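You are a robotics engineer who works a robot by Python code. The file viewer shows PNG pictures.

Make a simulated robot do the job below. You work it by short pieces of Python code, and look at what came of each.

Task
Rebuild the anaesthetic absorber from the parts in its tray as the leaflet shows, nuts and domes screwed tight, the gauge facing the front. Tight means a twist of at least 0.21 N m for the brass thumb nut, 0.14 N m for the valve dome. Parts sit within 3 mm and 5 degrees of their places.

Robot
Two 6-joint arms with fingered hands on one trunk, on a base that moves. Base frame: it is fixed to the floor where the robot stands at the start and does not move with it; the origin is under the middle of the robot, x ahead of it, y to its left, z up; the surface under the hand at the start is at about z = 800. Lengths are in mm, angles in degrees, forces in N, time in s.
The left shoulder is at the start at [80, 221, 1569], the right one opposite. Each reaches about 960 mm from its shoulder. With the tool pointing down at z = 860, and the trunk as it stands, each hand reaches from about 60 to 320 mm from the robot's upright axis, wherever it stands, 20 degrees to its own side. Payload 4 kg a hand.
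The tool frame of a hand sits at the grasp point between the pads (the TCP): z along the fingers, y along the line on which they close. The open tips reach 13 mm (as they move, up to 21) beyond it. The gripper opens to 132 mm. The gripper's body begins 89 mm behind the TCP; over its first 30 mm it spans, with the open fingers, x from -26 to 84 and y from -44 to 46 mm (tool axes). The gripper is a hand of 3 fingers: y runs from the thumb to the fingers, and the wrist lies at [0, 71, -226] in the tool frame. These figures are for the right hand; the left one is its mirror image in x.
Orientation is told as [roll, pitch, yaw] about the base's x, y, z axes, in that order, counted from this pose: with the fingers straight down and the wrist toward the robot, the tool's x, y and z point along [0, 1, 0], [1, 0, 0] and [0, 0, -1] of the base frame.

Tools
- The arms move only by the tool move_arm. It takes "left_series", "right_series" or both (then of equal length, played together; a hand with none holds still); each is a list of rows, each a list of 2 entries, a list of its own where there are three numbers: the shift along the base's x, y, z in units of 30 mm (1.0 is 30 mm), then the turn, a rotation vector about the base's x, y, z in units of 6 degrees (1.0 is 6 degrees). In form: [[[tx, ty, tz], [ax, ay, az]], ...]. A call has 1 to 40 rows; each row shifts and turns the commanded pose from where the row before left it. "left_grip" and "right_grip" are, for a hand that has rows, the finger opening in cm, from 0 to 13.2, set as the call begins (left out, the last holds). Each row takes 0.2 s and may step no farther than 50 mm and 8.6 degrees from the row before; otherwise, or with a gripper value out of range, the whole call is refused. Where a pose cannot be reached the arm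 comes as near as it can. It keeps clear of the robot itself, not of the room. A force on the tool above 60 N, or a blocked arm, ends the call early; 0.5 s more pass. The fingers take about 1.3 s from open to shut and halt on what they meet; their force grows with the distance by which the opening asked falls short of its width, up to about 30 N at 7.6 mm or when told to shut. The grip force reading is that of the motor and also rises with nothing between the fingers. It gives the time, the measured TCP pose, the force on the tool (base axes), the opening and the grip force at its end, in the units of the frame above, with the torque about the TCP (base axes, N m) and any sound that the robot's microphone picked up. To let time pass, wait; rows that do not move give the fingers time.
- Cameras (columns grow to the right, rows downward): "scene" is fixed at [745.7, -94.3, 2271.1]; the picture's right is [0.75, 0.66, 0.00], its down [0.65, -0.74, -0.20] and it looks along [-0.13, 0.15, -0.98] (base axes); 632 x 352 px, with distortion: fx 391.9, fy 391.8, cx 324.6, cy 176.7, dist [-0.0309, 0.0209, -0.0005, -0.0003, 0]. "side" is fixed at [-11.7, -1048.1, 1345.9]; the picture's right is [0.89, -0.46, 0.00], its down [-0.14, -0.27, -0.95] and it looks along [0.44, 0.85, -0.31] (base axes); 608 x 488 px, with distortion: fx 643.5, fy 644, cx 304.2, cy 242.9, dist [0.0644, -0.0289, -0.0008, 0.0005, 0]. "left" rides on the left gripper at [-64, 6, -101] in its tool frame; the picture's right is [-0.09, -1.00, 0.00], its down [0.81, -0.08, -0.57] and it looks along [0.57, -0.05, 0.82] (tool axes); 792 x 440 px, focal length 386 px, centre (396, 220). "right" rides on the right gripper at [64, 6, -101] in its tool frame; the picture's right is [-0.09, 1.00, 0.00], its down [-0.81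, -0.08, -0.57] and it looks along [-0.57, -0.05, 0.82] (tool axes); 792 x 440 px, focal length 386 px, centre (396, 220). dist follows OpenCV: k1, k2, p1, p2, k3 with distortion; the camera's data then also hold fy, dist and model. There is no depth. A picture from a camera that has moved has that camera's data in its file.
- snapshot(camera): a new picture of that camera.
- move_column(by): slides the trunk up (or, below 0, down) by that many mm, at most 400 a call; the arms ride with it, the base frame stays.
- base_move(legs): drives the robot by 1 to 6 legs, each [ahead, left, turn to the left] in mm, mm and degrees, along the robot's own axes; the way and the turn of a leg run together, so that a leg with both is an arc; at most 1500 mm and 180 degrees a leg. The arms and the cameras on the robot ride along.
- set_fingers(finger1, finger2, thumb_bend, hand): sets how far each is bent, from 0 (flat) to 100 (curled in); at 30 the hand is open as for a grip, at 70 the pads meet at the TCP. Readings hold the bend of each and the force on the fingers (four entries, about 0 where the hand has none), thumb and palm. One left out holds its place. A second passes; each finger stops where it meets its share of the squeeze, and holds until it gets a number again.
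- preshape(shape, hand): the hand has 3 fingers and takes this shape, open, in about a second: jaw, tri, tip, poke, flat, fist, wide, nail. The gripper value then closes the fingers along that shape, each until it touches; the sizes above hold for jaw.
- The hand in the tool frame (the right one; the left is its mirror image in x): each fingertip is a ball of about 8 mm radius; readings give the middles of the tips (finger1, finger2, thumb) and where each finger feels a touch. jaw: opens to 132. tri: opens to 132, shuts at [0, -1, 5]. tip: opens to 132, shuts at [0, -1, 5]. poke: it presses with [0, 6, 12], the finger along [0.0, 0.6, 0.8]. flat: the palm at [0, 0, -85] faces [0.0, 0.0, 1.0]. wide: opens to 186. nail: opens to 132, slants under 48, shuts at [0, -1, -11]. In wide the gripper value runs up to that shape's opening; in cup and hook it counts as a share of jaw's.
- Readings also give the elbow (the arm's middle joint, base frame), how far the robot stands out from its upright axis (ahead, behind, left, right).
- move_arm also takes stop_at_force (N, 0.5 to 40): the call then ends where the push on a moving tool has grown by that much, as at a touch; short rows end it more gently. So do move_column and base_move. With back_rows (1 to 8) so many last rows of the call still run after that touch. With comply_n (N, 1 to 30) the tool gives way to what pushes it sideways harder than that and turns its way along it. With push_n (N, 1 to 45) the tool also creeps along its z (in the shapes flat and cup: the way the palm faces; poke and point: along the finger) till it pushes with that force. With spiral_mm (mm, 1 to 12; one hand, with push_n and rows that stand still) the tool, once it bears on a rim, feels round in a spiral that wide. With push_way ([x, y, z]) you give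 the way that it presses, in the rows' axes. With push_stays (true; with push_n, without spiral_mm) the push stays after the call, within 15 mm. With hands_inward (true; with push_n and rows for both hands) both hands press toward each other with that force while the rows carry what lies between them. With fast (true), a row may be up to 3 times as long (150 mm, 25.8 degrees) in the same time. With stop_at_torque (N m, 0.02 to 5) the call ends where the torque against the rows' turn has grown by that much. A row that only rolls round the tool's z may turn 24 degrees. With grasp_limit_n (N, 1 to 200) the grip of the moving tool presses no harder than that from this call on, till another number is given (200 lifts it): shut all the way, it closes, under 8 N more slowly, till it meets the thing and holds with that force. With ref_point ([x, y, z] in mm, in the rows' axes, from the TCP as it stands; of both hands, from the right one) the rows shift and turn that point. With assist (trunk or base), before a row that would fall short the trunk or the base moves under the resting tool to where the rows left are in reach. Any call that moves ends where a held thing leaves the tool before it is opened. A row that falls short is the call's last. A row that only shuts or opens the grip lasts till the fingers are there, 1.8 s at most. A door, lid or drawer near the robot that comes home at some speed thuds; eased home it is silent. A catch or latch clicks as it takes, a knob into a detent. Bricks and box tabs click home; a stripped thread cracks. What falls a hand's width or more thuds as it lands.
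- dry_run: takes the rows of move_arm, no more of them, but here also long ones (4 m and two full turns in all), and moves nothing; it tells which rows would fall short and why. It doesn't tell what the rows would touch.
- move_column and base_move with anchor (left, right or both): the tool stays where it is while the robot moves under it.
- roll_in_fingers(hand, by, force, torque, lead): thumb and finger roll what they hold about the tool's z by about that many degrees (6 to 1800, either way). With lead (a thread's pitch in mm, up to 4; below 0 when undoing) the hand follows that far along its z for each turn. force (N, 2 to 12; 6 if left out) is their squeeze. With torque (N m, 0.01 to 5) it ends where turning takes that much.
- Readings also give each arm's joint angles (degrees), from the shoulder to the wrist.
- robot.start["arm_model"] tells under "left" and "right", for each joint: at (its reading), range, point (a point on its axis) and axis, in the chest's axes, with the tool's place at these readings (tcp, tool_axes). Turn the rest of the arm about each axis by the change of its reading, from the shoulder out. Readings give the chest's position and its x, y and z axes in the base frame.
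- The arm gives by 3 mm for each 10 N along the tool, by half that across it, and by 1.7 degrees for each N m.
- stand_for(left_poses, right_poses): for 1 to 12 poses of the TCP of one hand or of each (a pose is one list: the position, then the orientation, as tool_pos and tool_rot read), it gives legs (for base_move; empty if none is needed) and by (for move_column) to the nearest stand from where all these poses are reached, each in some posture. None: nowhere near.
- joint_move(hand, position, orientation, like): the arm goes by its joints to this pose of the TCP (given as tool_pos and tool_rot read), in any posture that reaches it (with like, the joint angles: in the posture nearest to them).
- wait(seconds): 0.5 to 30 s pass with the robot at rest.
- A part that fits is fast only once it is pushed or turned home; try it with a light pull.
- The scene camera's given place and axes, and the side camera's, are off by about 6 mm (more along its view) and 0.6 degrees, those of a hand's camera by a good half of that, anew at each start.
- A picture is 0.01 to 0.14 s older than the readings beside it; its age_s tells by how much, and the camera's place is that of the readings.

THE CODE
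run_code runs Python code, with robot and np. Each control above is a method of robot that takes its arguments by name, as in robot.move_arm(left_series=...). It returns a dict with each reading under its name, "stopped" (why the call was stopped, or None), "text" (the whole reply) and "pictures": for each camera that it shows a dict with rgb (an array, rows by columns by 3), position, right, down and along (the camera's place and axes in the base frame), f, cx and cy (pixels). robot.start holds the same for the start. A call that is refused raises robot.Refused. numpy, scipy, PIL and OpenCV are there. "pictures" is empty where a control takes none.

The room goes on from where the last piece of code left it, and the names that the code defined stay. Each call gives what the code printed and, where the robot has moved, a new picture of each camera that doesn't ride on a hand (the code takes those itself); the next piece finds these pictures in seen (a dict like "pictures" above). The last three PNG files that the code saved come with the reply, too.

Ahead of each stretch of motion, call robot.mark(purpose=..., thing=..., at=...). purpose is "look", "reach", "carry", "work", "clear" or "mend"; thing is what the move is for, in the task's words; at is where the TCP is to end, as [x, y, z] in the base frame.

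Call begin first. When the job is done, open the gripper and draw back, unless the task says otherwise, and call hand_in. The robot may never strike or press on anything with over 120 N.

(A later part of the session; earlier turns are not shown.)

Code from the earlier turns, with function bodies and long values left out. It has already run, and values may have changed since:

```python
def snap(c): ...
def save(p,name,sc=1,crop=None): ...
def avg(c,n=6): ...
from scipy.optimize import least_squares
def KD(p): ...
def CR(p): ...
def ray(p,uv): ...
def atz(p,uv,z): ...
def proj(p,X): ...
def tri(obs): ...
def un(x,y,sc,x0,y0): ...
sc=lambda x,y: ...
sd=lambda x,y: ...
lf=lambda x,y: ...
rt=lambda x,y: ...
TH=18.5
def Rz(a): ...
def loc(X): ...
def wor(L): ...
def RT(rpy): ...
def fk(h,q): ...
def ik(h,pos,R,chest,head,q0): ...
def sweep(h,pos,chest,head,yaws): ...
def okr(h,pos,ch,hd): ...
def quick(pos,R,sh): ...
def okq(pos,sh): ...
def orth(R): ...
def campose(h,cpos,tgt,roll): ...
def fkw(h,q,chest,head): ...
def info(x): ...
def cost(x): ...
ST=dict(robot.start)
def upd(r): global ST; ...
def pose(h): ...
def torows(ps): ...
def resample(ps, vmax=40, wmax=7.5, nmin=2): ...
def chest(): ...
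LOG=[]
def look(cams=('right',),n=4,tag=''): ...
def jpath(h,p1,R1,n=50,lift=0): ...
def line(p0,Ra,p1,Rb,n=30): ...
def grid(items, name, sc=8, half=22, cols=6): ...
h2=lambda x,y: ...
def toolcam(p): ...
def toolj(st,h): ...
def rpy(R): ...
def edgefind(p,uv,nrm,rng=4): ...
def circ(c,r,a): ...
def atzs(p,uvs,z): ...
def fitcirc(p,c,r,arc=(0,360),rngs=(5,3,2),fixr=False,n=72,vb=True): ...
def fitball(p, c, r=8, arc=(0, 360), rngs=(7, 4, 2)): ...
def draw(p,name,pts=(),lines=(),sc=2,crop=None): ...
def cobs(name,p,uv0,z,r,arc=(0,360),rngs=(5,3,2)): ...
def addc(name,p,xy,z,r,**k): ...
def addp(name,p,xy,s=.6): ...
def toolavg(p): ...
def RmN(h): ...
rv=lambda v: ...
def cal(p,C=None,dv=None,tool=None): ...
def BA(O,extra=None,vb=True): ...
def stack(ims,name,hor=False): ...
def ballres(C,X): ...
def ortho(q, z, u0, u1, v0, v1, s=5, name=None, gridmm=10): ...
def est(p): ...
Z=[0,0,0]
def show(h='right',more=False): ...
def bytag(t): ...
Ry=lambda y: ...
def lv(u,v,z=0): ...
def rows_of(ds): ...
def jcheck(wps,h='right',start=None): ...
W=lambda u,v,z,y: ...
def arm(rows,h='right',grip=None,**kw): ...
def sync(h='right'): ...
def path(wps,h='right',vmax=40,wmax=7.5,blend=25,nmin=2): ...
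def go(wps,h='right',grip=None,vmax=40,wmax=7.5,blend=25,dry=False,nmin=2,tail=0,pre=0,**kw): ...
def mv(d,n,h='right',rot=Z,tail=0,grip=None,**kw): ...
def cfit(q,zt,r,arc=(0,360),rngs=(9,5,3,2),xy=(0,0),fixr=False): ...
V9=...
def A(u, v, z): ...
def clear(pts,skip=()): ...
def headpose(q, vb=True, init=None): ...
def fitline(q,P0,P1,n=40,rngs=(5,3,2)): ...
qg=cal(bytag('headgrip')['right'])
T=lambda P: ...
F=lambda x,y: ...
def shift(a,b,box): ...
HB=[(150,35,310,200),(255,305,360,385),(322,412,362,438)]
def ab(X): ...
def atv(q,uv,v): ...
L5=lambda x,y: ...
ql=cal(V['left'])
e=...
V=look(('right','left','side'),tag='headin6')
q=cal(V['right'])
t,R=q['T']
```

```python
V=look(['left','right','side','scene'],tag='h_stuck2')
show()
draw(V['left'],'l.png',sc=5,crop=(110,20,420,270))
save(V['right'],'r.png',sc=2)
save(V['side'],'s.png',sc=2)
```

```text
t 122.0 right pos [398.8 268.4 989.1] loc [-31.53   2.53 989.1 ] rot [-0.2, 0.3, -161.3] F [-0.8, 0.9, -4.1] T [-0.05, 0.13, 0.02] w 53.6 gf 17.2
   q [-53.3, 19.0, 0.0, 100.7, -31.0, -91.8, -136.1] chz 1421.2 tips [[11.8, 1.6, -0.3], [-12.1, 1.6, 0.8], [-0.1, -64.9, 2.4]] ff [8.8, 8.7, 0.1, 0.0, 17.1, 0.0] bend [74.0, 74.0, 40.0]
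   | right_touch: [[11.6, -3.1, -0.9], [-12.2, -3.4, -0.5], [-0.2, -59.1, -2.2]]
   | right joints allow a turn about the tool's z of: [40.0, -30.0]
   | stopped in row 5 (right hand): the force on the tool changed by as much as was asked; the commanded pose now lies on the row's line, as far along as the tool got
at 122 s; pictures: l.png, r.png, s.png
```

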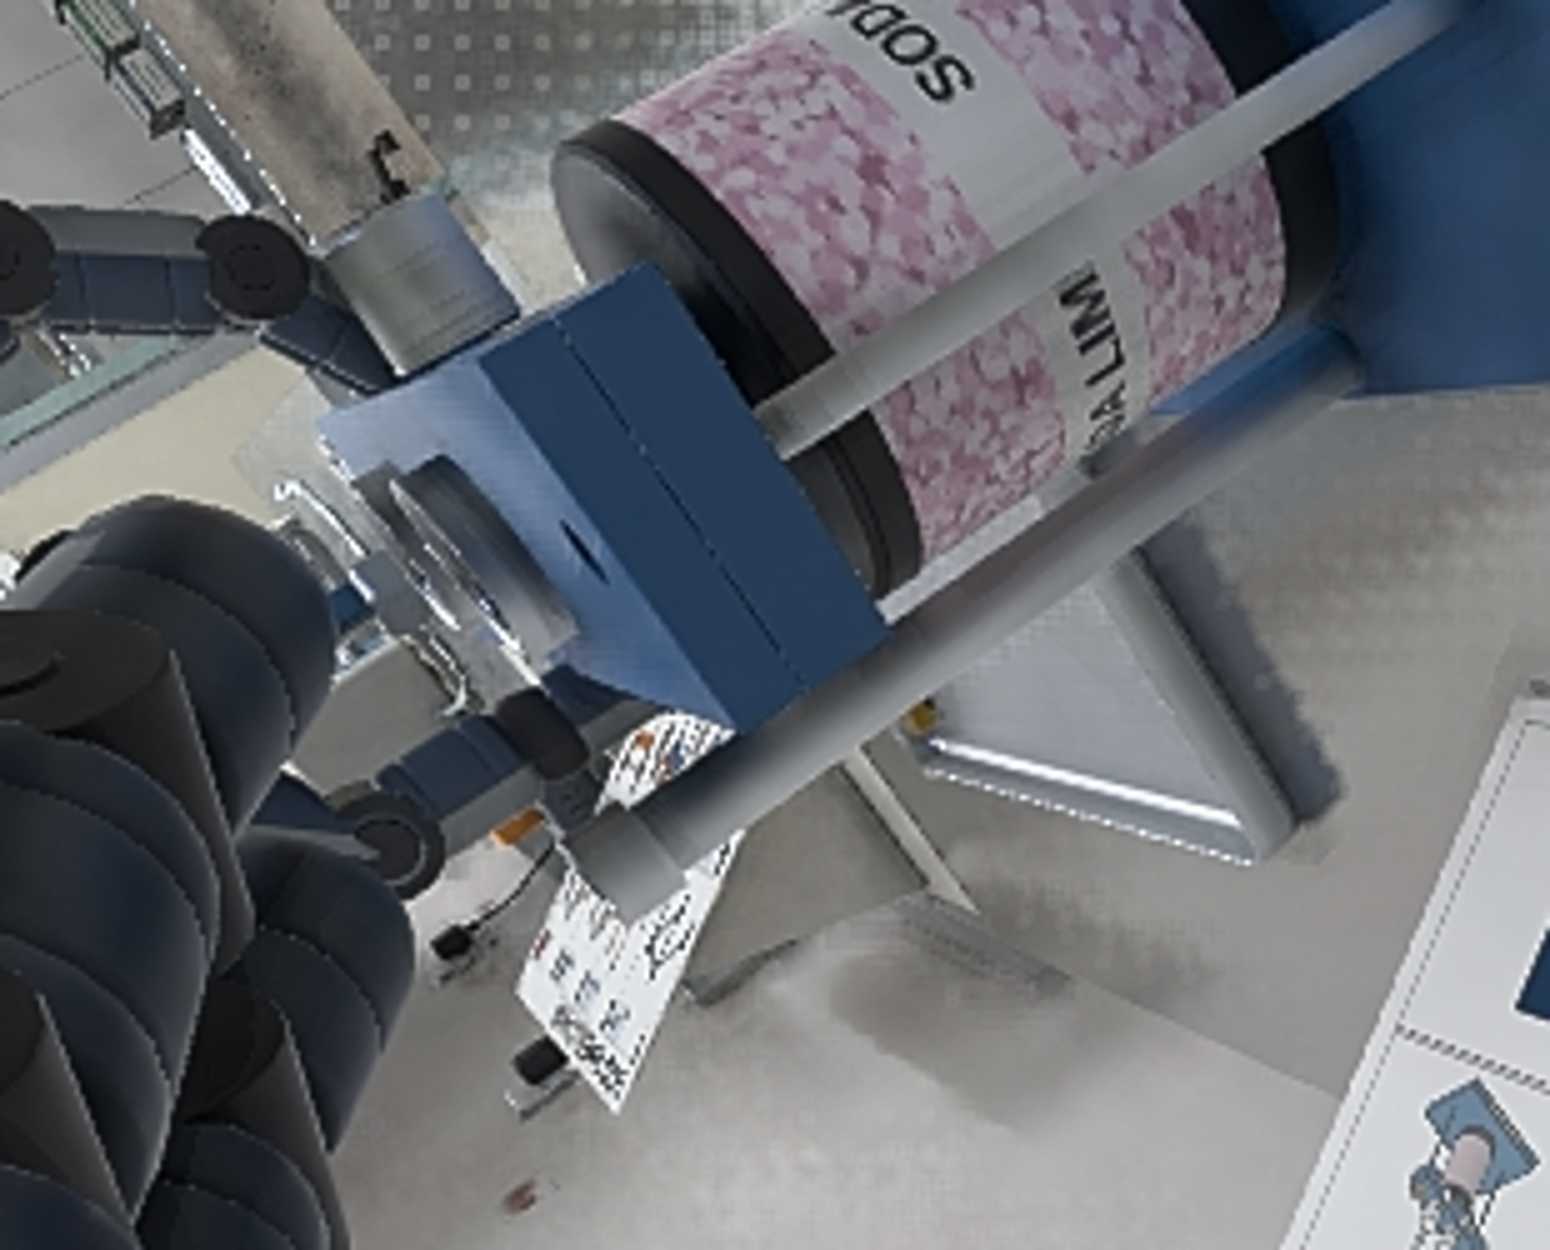

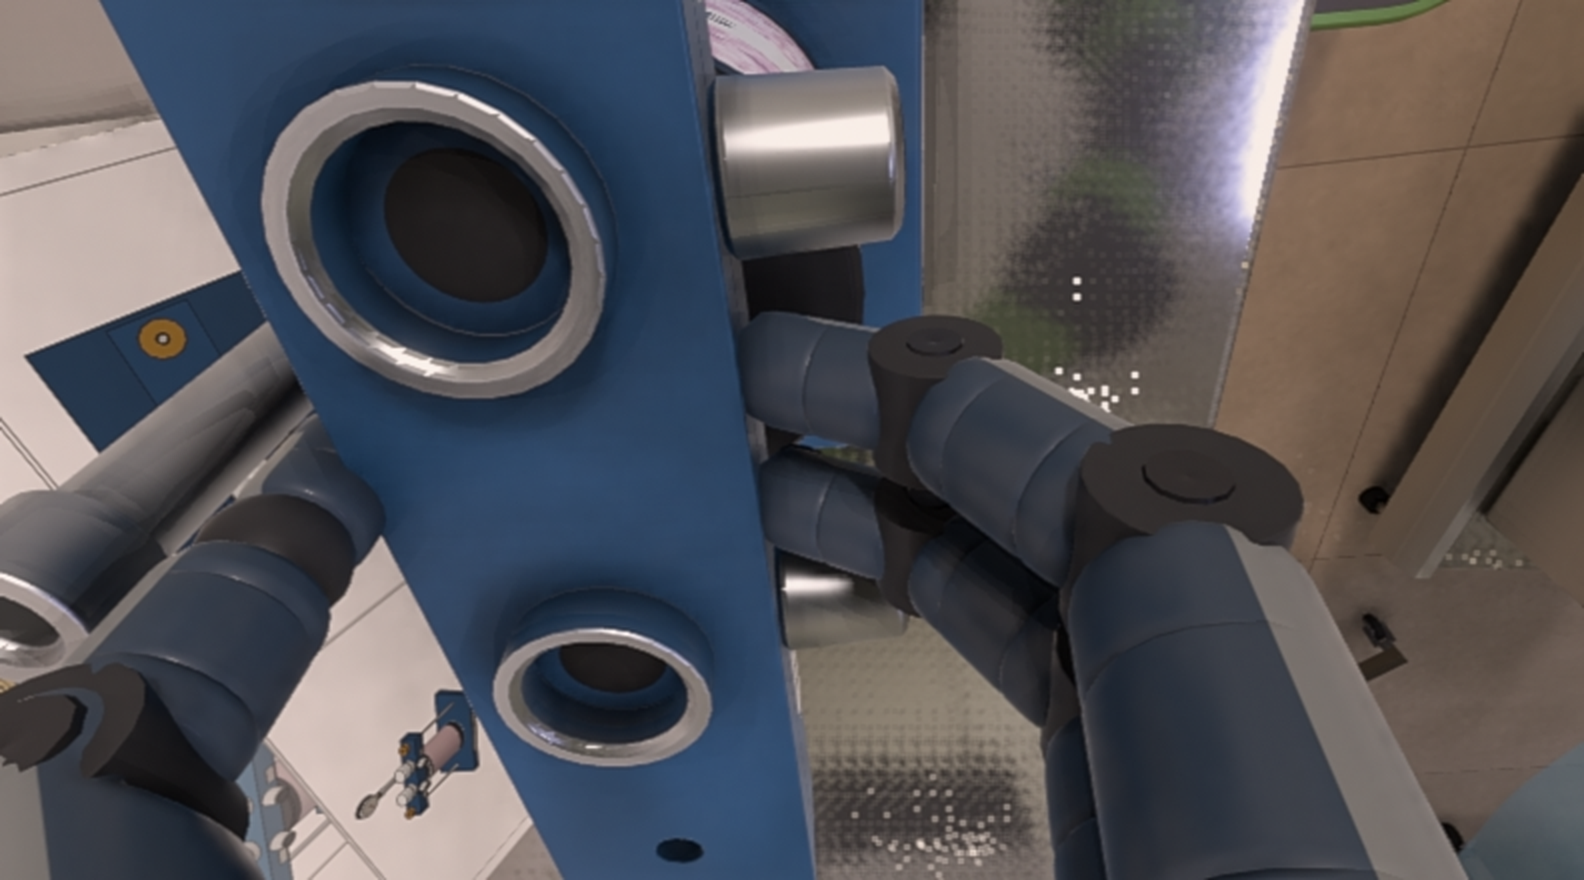

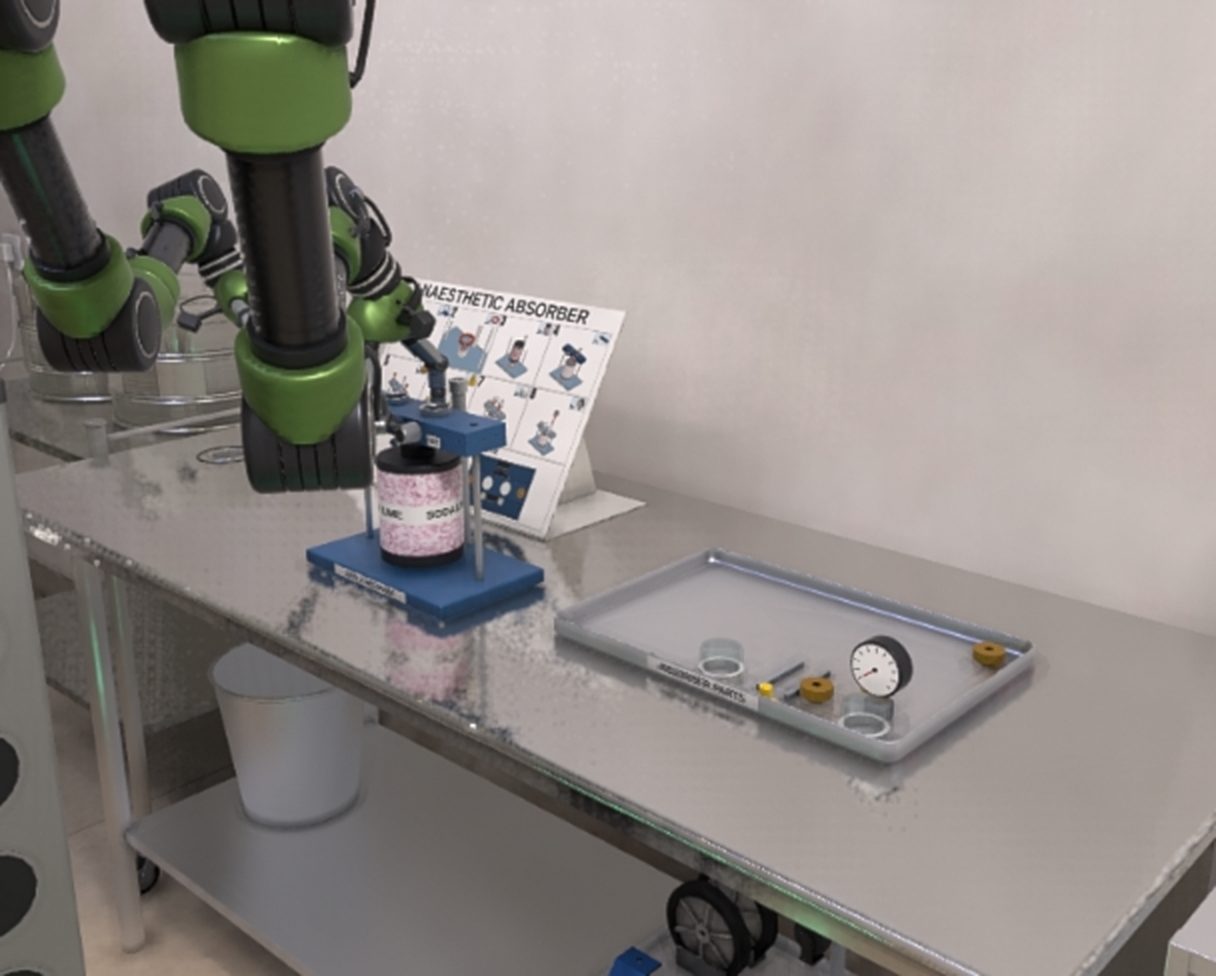

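```python
print([ (i,l['tag']) for i,l in enumerate(LOG)][-25:])
V=look(['left'],n=8,tag='h_stuck3')
draw(V['left'],'l.png',sc=10,crop=(190,55,330,185))
```

```text
[(24, 'nailclosed'), (25, 'ringheld3'), (26, 'ringover'), (27, 'ringover2'), (28, 'ringset'), (29, 'ringset'), (30, 'ringdone'), (31, 'overcan'), (32, 'canpre'), (33, 'cangrip'), (34, 'canheld'), (35, 'canover'), (36, 'canset'), (37, 'candone'), (38, 'overhead'), (39, 'headgrip'), (40, 'headheld'), (41, 'headover'), (42, 'headin'), (43, 'headin2'), (44, 'headin3'), (45, 'headin4'), (46, 'headin5'), (47, 'headin6'), (48, 'h_stuck2')]
at 122 s; pictures: l.png
```

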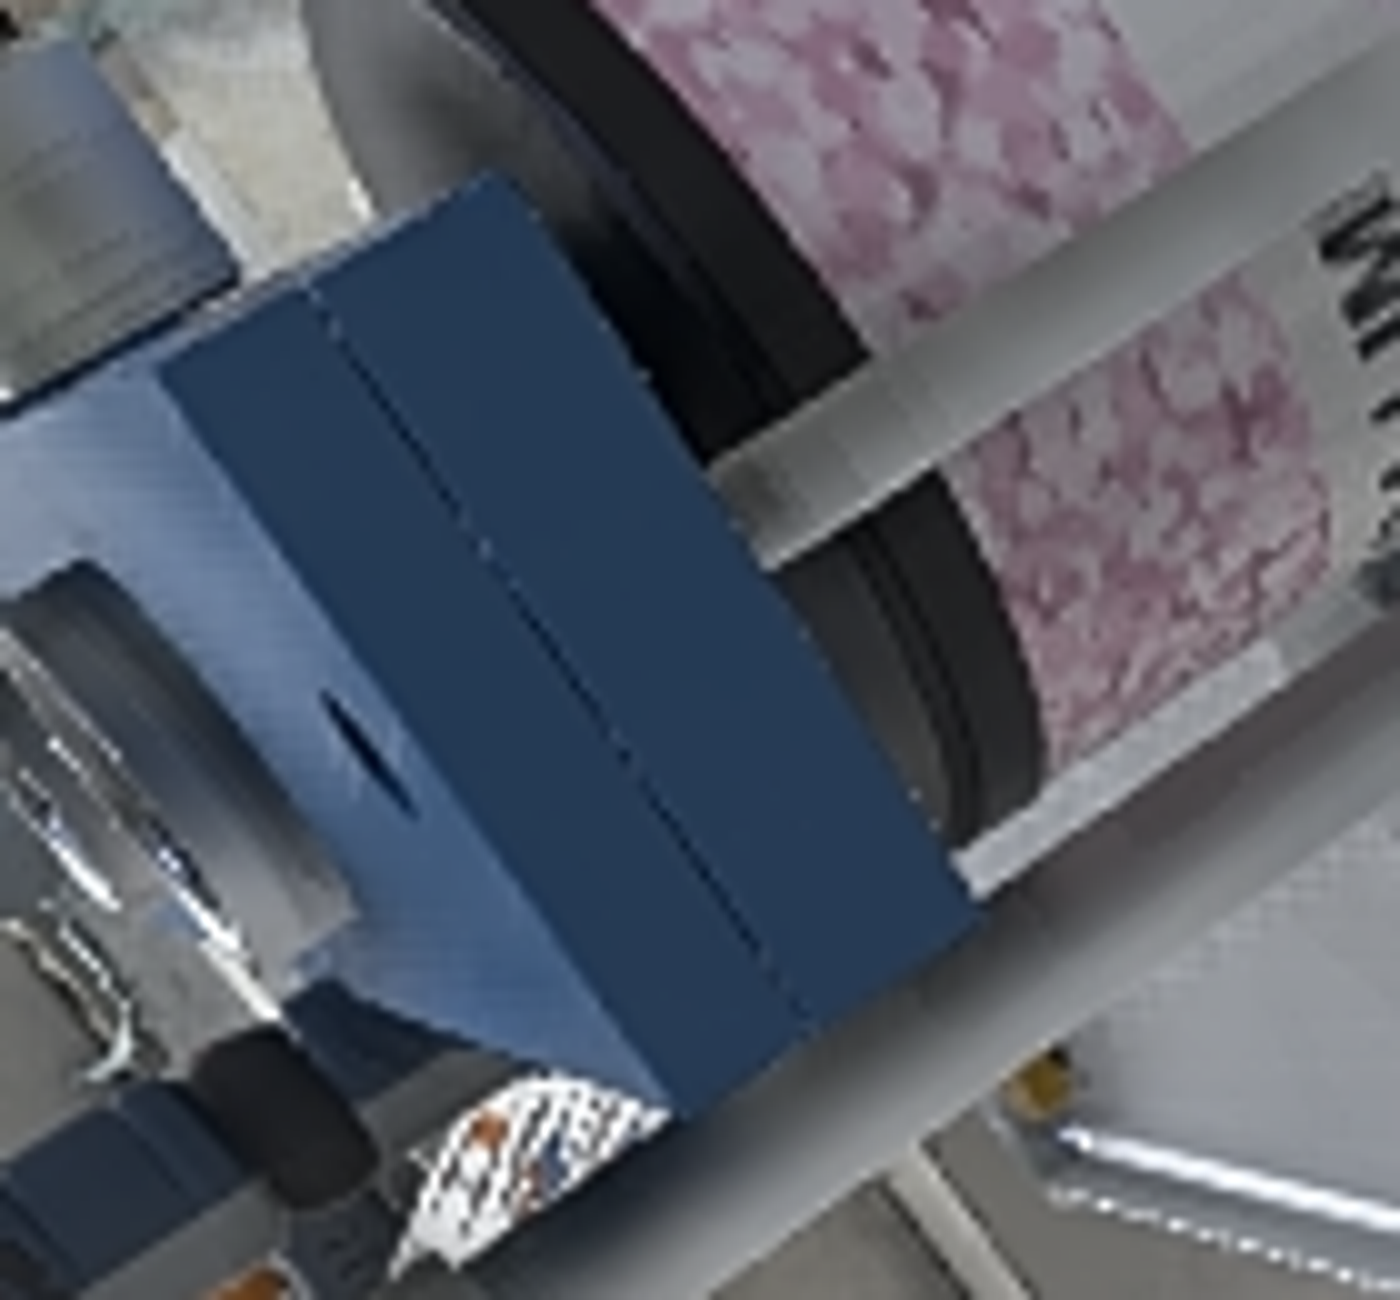

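```python
q=cal(V['left'])
L10=lambda x,y:np.array([x/10-.5+190,y/10-.5+55])
print('cam',ab(q['position']))
for n,(x,y),v in [('topfront',(156,372),120),('topback',(686,1125),120),('botfront',(497,166),120),('botback',(988,912),120),('seamf',(308,283),120),('seamb',(822,1042),120),
   ('hole a',(322,690),100),('hole b',(415,817),100),('rod f',(708,465),100),('rod b',(768,570),100),('rod f2',(865,362),100),('rod b2',(940,470),100),('rod f3',(1185,157),100),('rod b3',(1245,268),100)]:
    print(n,atv(q,L10(x,y),v).round(2))
```

```text
cam [ -35.62  393.88 1038.4 ]
topfront [-28.61 120.   995.43]
topback [ 26.92 120.   997.4 ]
botfront [-28.61 120.   970.31]
botback [ 27.04 120.   971.46]
seamf [-28.48 120.   984.54]
seamb [ 27.69 120.   986.45]
hole a [ -6.46 100.   996.28]
hole b [  3.59 100.   996.49]
rod f [ -5.15 100.   964.94]
rod b [  2.87 100.   965.66]
rod f2 [ -5.23 100.   950.99]
rod b2 [  3.66 100.   950.69]
rod f3 [ -5.1  100.   921.31]
rod b3 [  3.68 100.   921.69]
at 122 s; pictures: none, as the robot has not moved
```

```python
def edgev(q,P0,P1,v,n=30,rngs=(3,2)):
    # line in the plane v=const, given as (u,z) ends; returns refined ends
    P0=np.array(P0,float);P1=np.array(P1,float)
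    for rg in rngs:
        S=P0+np.linspace(0,1,n)[:,None]*(P1-P0);P=np.array([A(s[0],v,s[1]) for s in S]);uv=proj(q,P)
        tg=uv[-1]-uv[0];nr=np.tile([tg[1],-tg[0]],(n,1))/np.linalg.norm(tg)
        e,ok=edgefind(q,uv,nr,rg);Q=np.array([atv(q,x,v)[[0,2]] for x in e[ok]])
        d=(P1-P0)/np.linalg.norm(P1-P0);m=np.array([-d[1],d[0]]);s_=(Q-P0)@d/np.linalg.norm(P1-P0);o=(Q-P0)@m
        f=least_squares(lambda x:x[0]*(1-s_)+x[1]*s_-o,[0,0],loss='cauchy',f_scale=.15);P0=P0+m*f.x[0];P1=P1+m*f.x[1]
    return P0,P1,np.median(abs(f.fun)),e[ok]
E=[]
for n,a,b,v in [('top',(-26,995.5),(24,997.3),120),('bot',(-26,970.3),(24,971.4),120),('front',(-28.6,972),(-28.6,994),120),('back',(27.1,973),(27.1,996),120),
    ('rodf',(-5.1,964),(-5.1,850),100),('rodb',(3.4,964),(3.4,850),100),('rodf top',(-5.1,964),(-5.1,952),100),('rodb top',(3.2,964),(3.2,952),100)]:
    a,b,m,e=edgev(q,a,b,v);E.append(e);print(n,a.round(2),b.round(2),'mad %.2f'%m,'ang %.2f'%np.degrees(np.arctan2(*(b-a)[::-1])))
draw(V['left'],'l.png',pts=E,sc=6,crop=(190,20,400,185))
```

```text
top [-26.01 995.71] [ 24.   997.24] mad 0.01 ang 1.74
bot [-25.99 969.81] [ 24.   971.55] mad 0.14 ang 1.99
front [-28.34 972.  ] [-28.93 994.  ] mad 0.09 ang 91.53
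back [ 27.28 973.  ] [ 26.87 996.  ] mad 0.12 ang 91.02
rodf [ -5.04 964.  ] [ -4.35 850.  ] mad 0.14 ang -89.65
rodb [  3.12 964.  ] [  3.78 850.  ] mad 0.02 ang -89.67
rodf top [ -5.13 964.  ] [ -5.02 952.  ] mad 0.04 ang -89.47
rodb top [  3.19 964.  ] [  3.29 952.  ] mad 0.02 ang -89.54
at 122 s; pictures: l.png
```

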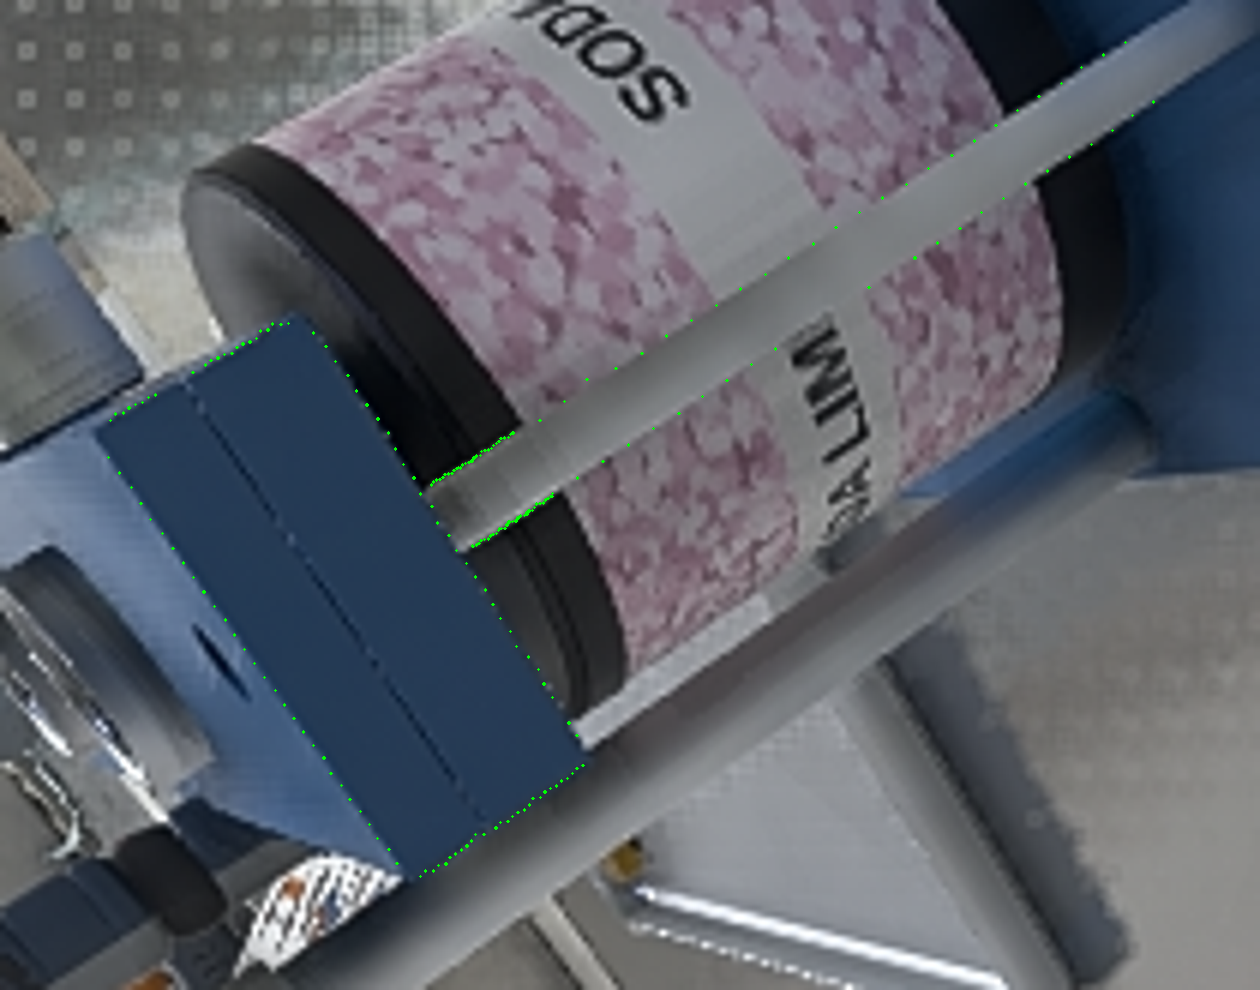

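```python
for i in range(39,49):
    l=LOG[i];c=[k for k in l if k!='tag'];st=l[c[0]]['st']
    ks=[k for k in st if k.startswith('right') and ('force' in k or 'torque' in k)]
    F=np.array(st['right_force']) if 'right_force' in st else None
    if i==39: print(ks)
    Rr=Rz(18.95).T
    try: print(i,l['tag'],c,ab(np.array(st['right_tool_pos'])).round(1),st['right_tool_rot'],(Rr@np.array(st[ks[0]])).round(2),[ (Rr@np.array(st[k])).round(3) for k in ks if 'torque' in k])
    except Exception as e: print(i,l['tag'],c,e)
V=look(['side'],n=12,tag='h_stuck_side')
draw(V['side'],'s.png',sc=12,crop=(170,175,270,260))
```

```text
['right_wrist_force', 'right_wrist_torque', 'right_grasp_force', 'right_finger forces', 'right_mean force']
39 headgrip ['right'] [ 111.3 -279.3  823.8] [0.1, 0.1, 106.8] [-0.22  0.29 -0.8 ] [array([ 0.16, -0.  ,  0.03])]
40 headheld ['right', 'side'] [ 110.9 -279.   872.5] [0.1, 0.1, 106.8] [ 0.16  0.16 -6.3 ] [array([ 0.14, -0.04,  0.  ])]
41 headover ['right', 'left', 'side', 'scene'] [ -32.    -0.6 1012.9] [0.1, -0.3, -161.1] [-0.19 -0.57 -5.6 ] [array([0.01, 0.17, 0.02])]
42 headin ['right', 'left'] [ -27.4    1.5 1006.1] [-0.1, 0.0, -161.1] [ 0.32  0.31 -4.4 ] [array([-0.01,  0.16, -0.02])]
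43 headin2 ['right', 'left'] [ -32.    -1.  1006.9] [-0.2, -0.1, -161.1] [ 0.79 -0.48 -5.2 ] [array([0.01, 0.2 , 0.02])]
44 headin3 ['right', 'left'] [-30.1  -1.9 989.4] [-0.2, -0.1, -161.1] [-1.89  0.97 -3.7 ] [array([0.03, 0.11, 0.01])]
45 headin4 ['right', 'left', 'side'] [-31.1  -2.  988.8] [-0.2, 0.4, -161.3] [-2.19 -1.15 -0.7 ] [array([ 0.01,  0.06, -0.03])]
46 headin5 ['right', 'left'] [-29.2  -0.3 990. ] [-0.2, 0.1, -161.2] [-1.3 -0.4 -6.5] [array([-0.04,  0.23, -0.02])]
47 headin6 ['right', 'left', 'side'] [-31.8   0.5 989.1] [-0.2, 0.3, -161.3] [-0.46  1.11 -4.1 ] [array([-0.01,  0.14,  0.02])]
48 h_stuck2 ['left', 'right', 'side', 'scene'] [-31.8   0.5 989.1] [-0.2, 0.3, -161.3] [-0.46  1.11 -4.1 ] [array([-0.01,  0.14,  0.02])]
at 122 s; pictures: s.png
```

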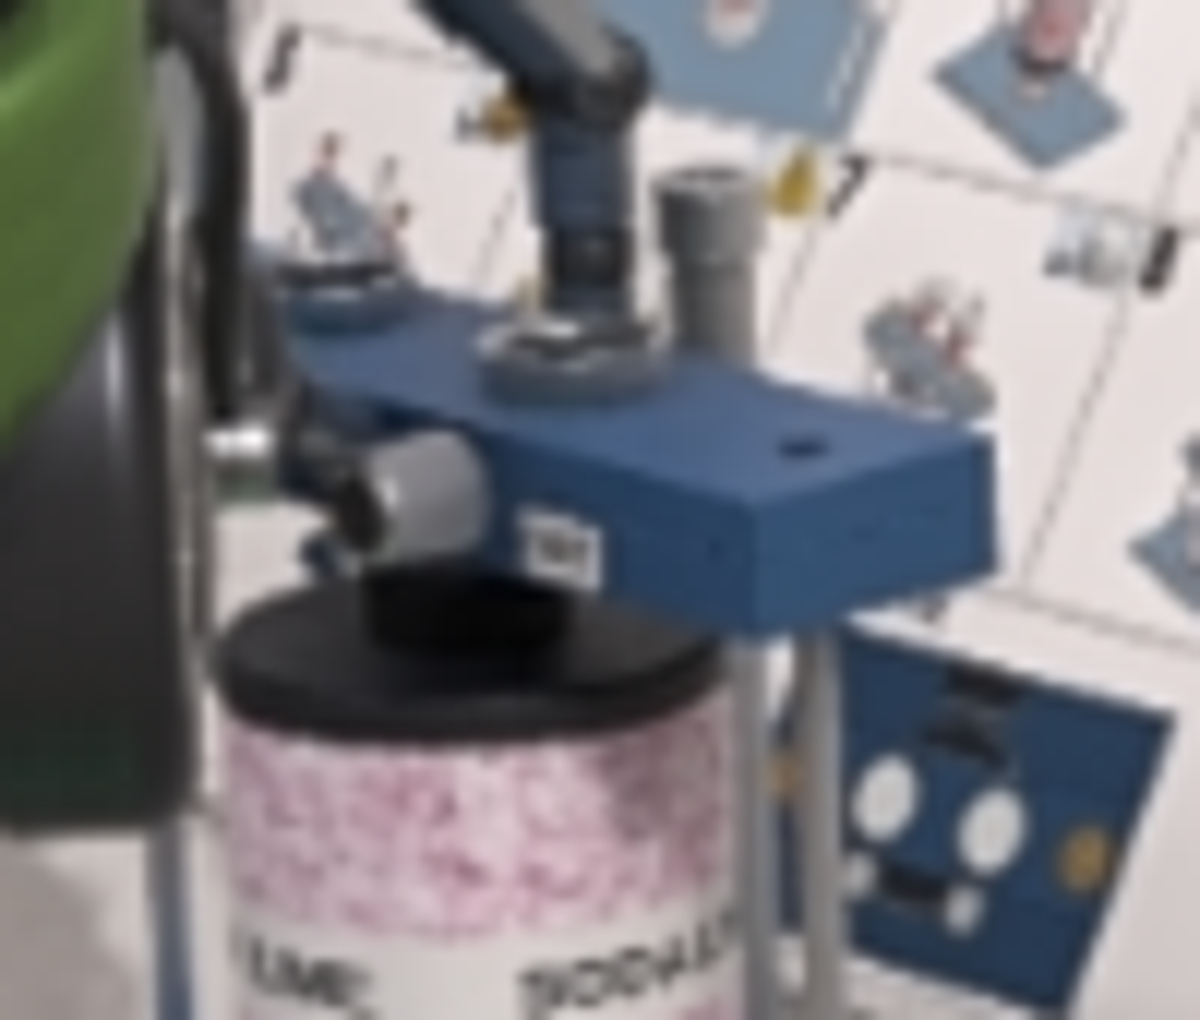

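```python
print([k for k in LOG[37] if k!='tag'],[k for k in LOG[36] if k!='tag'])
draw(LOG[41]['left'],'a.png',sc=8,crop=(170,30,340,190))
if 'left' in LOG[37]: draw(LOG[37]['left'],'b.png',sc=8,crop=(170,30,340,190))
if 'right' in LOG[37]: save(LOG[37]['right'],'c.png',sc=2)
```

```text
['right', 'left', 'side'] ['right', 'left']
at 122 s; pictures: a.png, b.png, c.png
```

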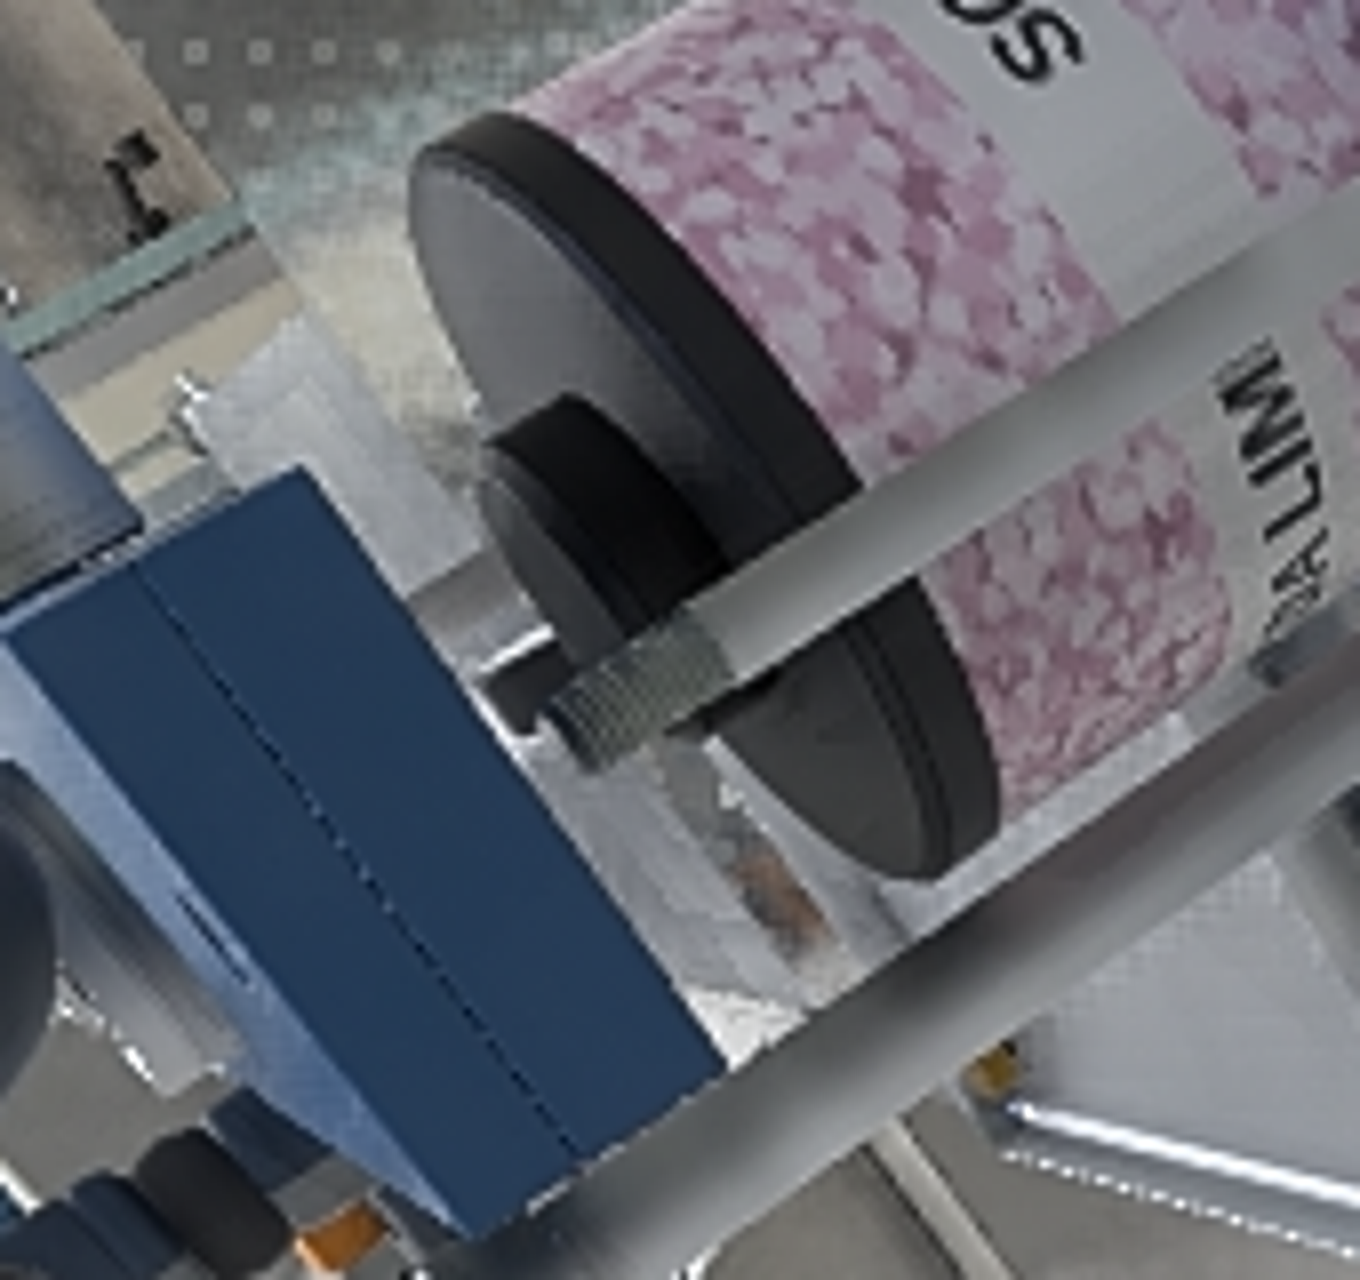

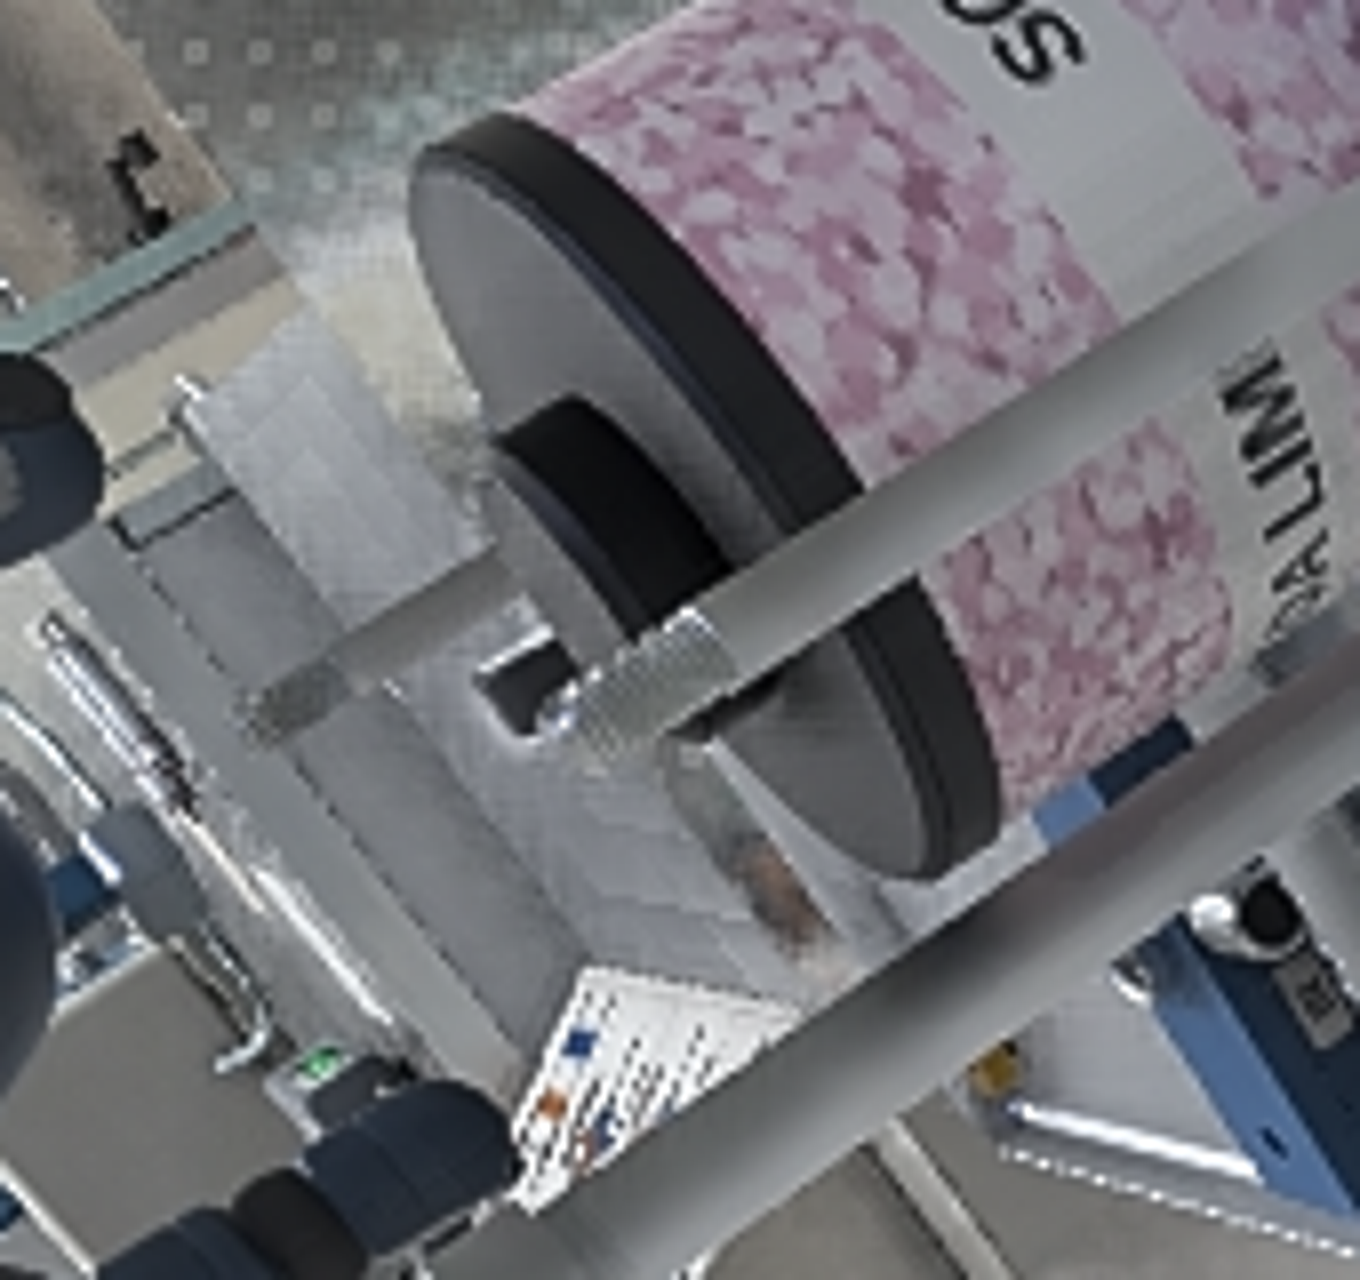

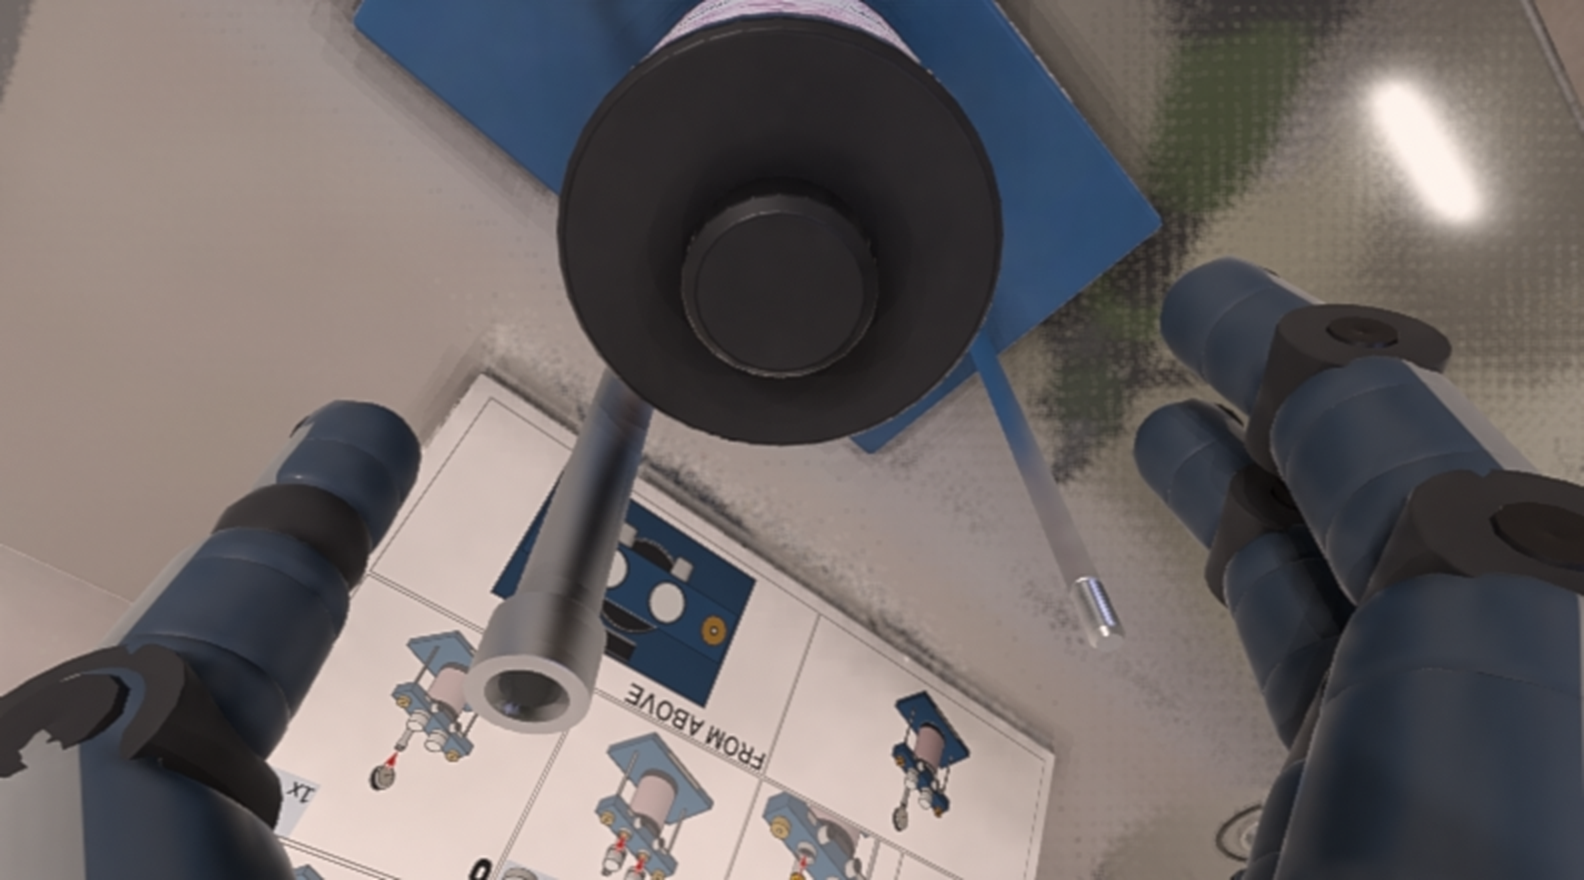

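```python
uh=A(1,0,0)-A(0,0,0);vh=A(0,1,0)-A(0,0,0);zh=np.array([0,0,1.])
def av(u,v,z): return uh*u+vh*v+zh*z
robot.mark(purpose='carry',thing='head',at=A(-32,-0.5,964.5).round().tolist())
sync()
r=mv(av(-0.3,-1.0,0.5),2,rot=vh*1.1,ref_point=av(30,0,-19).tolist())
print(ab(pose('right')[0]))
r=arm([[Z,Z]]*3,push_n=6,spiral_mm=2.5)
print(r['text'][-700:])
print(ab(pose('right')[0]))
V=look(['left','right'],tag='headin7')
draw(V['left'],'l.png',sc=5,crop=(110,20,420,270))
save(V['right'],'r.png',sc=2)
```

```text
t 122.9 right pos [399.2 267.5 990.3] loc [-31.43   1.55 990.3 ] rot [-0.1, -1.1, -161.1] F [0.9, -1.2, -5.5] T [-0.09, 0.17, -0.01] w 53.6 gf 15.6
   q [-52.7, 19.6, 0.0, 100.4, -29.7, -92.9, -136.7] chz 1421.3 tips [[11.8, 1.6, -0.3], [-12.1, 1.6, 0.8], [-0.1, -64.9, 2.4]] ff [8.3, 8.3, 0.2, 0.0, 16.5, 0.1] bend [73.0, 73.0, 40.0]
   | right_touch: [[11.6, -2.9, 0.0], [-12.4, -2.5, -0.2], [-0.3, -58.8, -1.7]]
   | right joints allow a turn about the tool's z of: [40.0, -30.0]
[-31.74  -0.5  990.3 ]
t 142.0 right pos [398.5 266.9 963.6] loc [-32.29   1.21 963.6 ] rot [0.0, -0.9, -161.0] F [-0.8, -0.7, -2.2] T [0.01, 0.1, -0.04] w 53.4 gf 19.0
   q [-52.8, 18.2, 0.0, 97.6, -29.9, -89.3, -134.6] chz 1421.3 tips [[11.8, 1.6, -0.3], [-12.1, 1.6, 0.8], [0.1, -65.6, 1.2]] ff [9.4, 9.4, 0.1, 0.0, 18.3, 0.1] bend [74.0, 74.0, 40.0]
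   | right_mean force: [-0.19, -0.34, -2.36]
   | right_touch: [[11.6, -2.8, 0.1], [-12.4, -3.0, -0.1], [0.1, -58.5, -2.6]]
   | right joints allow a turn about the tool's z of: [50.0, -30.0]
   | the right tool went since the first touch: [0.6, 0.2, 0.5]
 [74.0, 74.0, 40.0]
right_finger forces: [9.4, 9.4, 0.1, 0.0, 18.3, 0.1]
right_fingertips: [[11.8, 1.6, -0.3], [-12.1, 1.6, 0.8], [0.1, -65.6, 1.2]]
right_touch: [[11.6, -2.8, 0.1], [-12.4, -3.0, -0.1], [0.1, -58.5, -2.6]]
right_joint angles: [-52.8, 18.2, 0.0, 97.6, -29.9, -89.3, -134.6]
right_elbow: [227.7, -63.1, 1075.8]
right joints allow a turn about the tool's z of: [50.0, -30.0]
the right tool went since the first touch: [0.6, 0.2, 0.5]
trunk travel left (down, up): [-674.0, 166.0]
robot x, y, heading: [35.7, -23.2, 18.4]
stands out: [539.0, 290.0, 658.0, 318.0]
chest position: [35.2, -20.3, 1421.3]
chest axes: [[0.95, 0.3122, -0.0024], [-0.3122, 0.95, -0.0019], [0.0017, 0.0025, 1.0]]
[-32.59  -0.84 963.6 ]
at 142 s; pictures: scene, side, l.png, r.png
```

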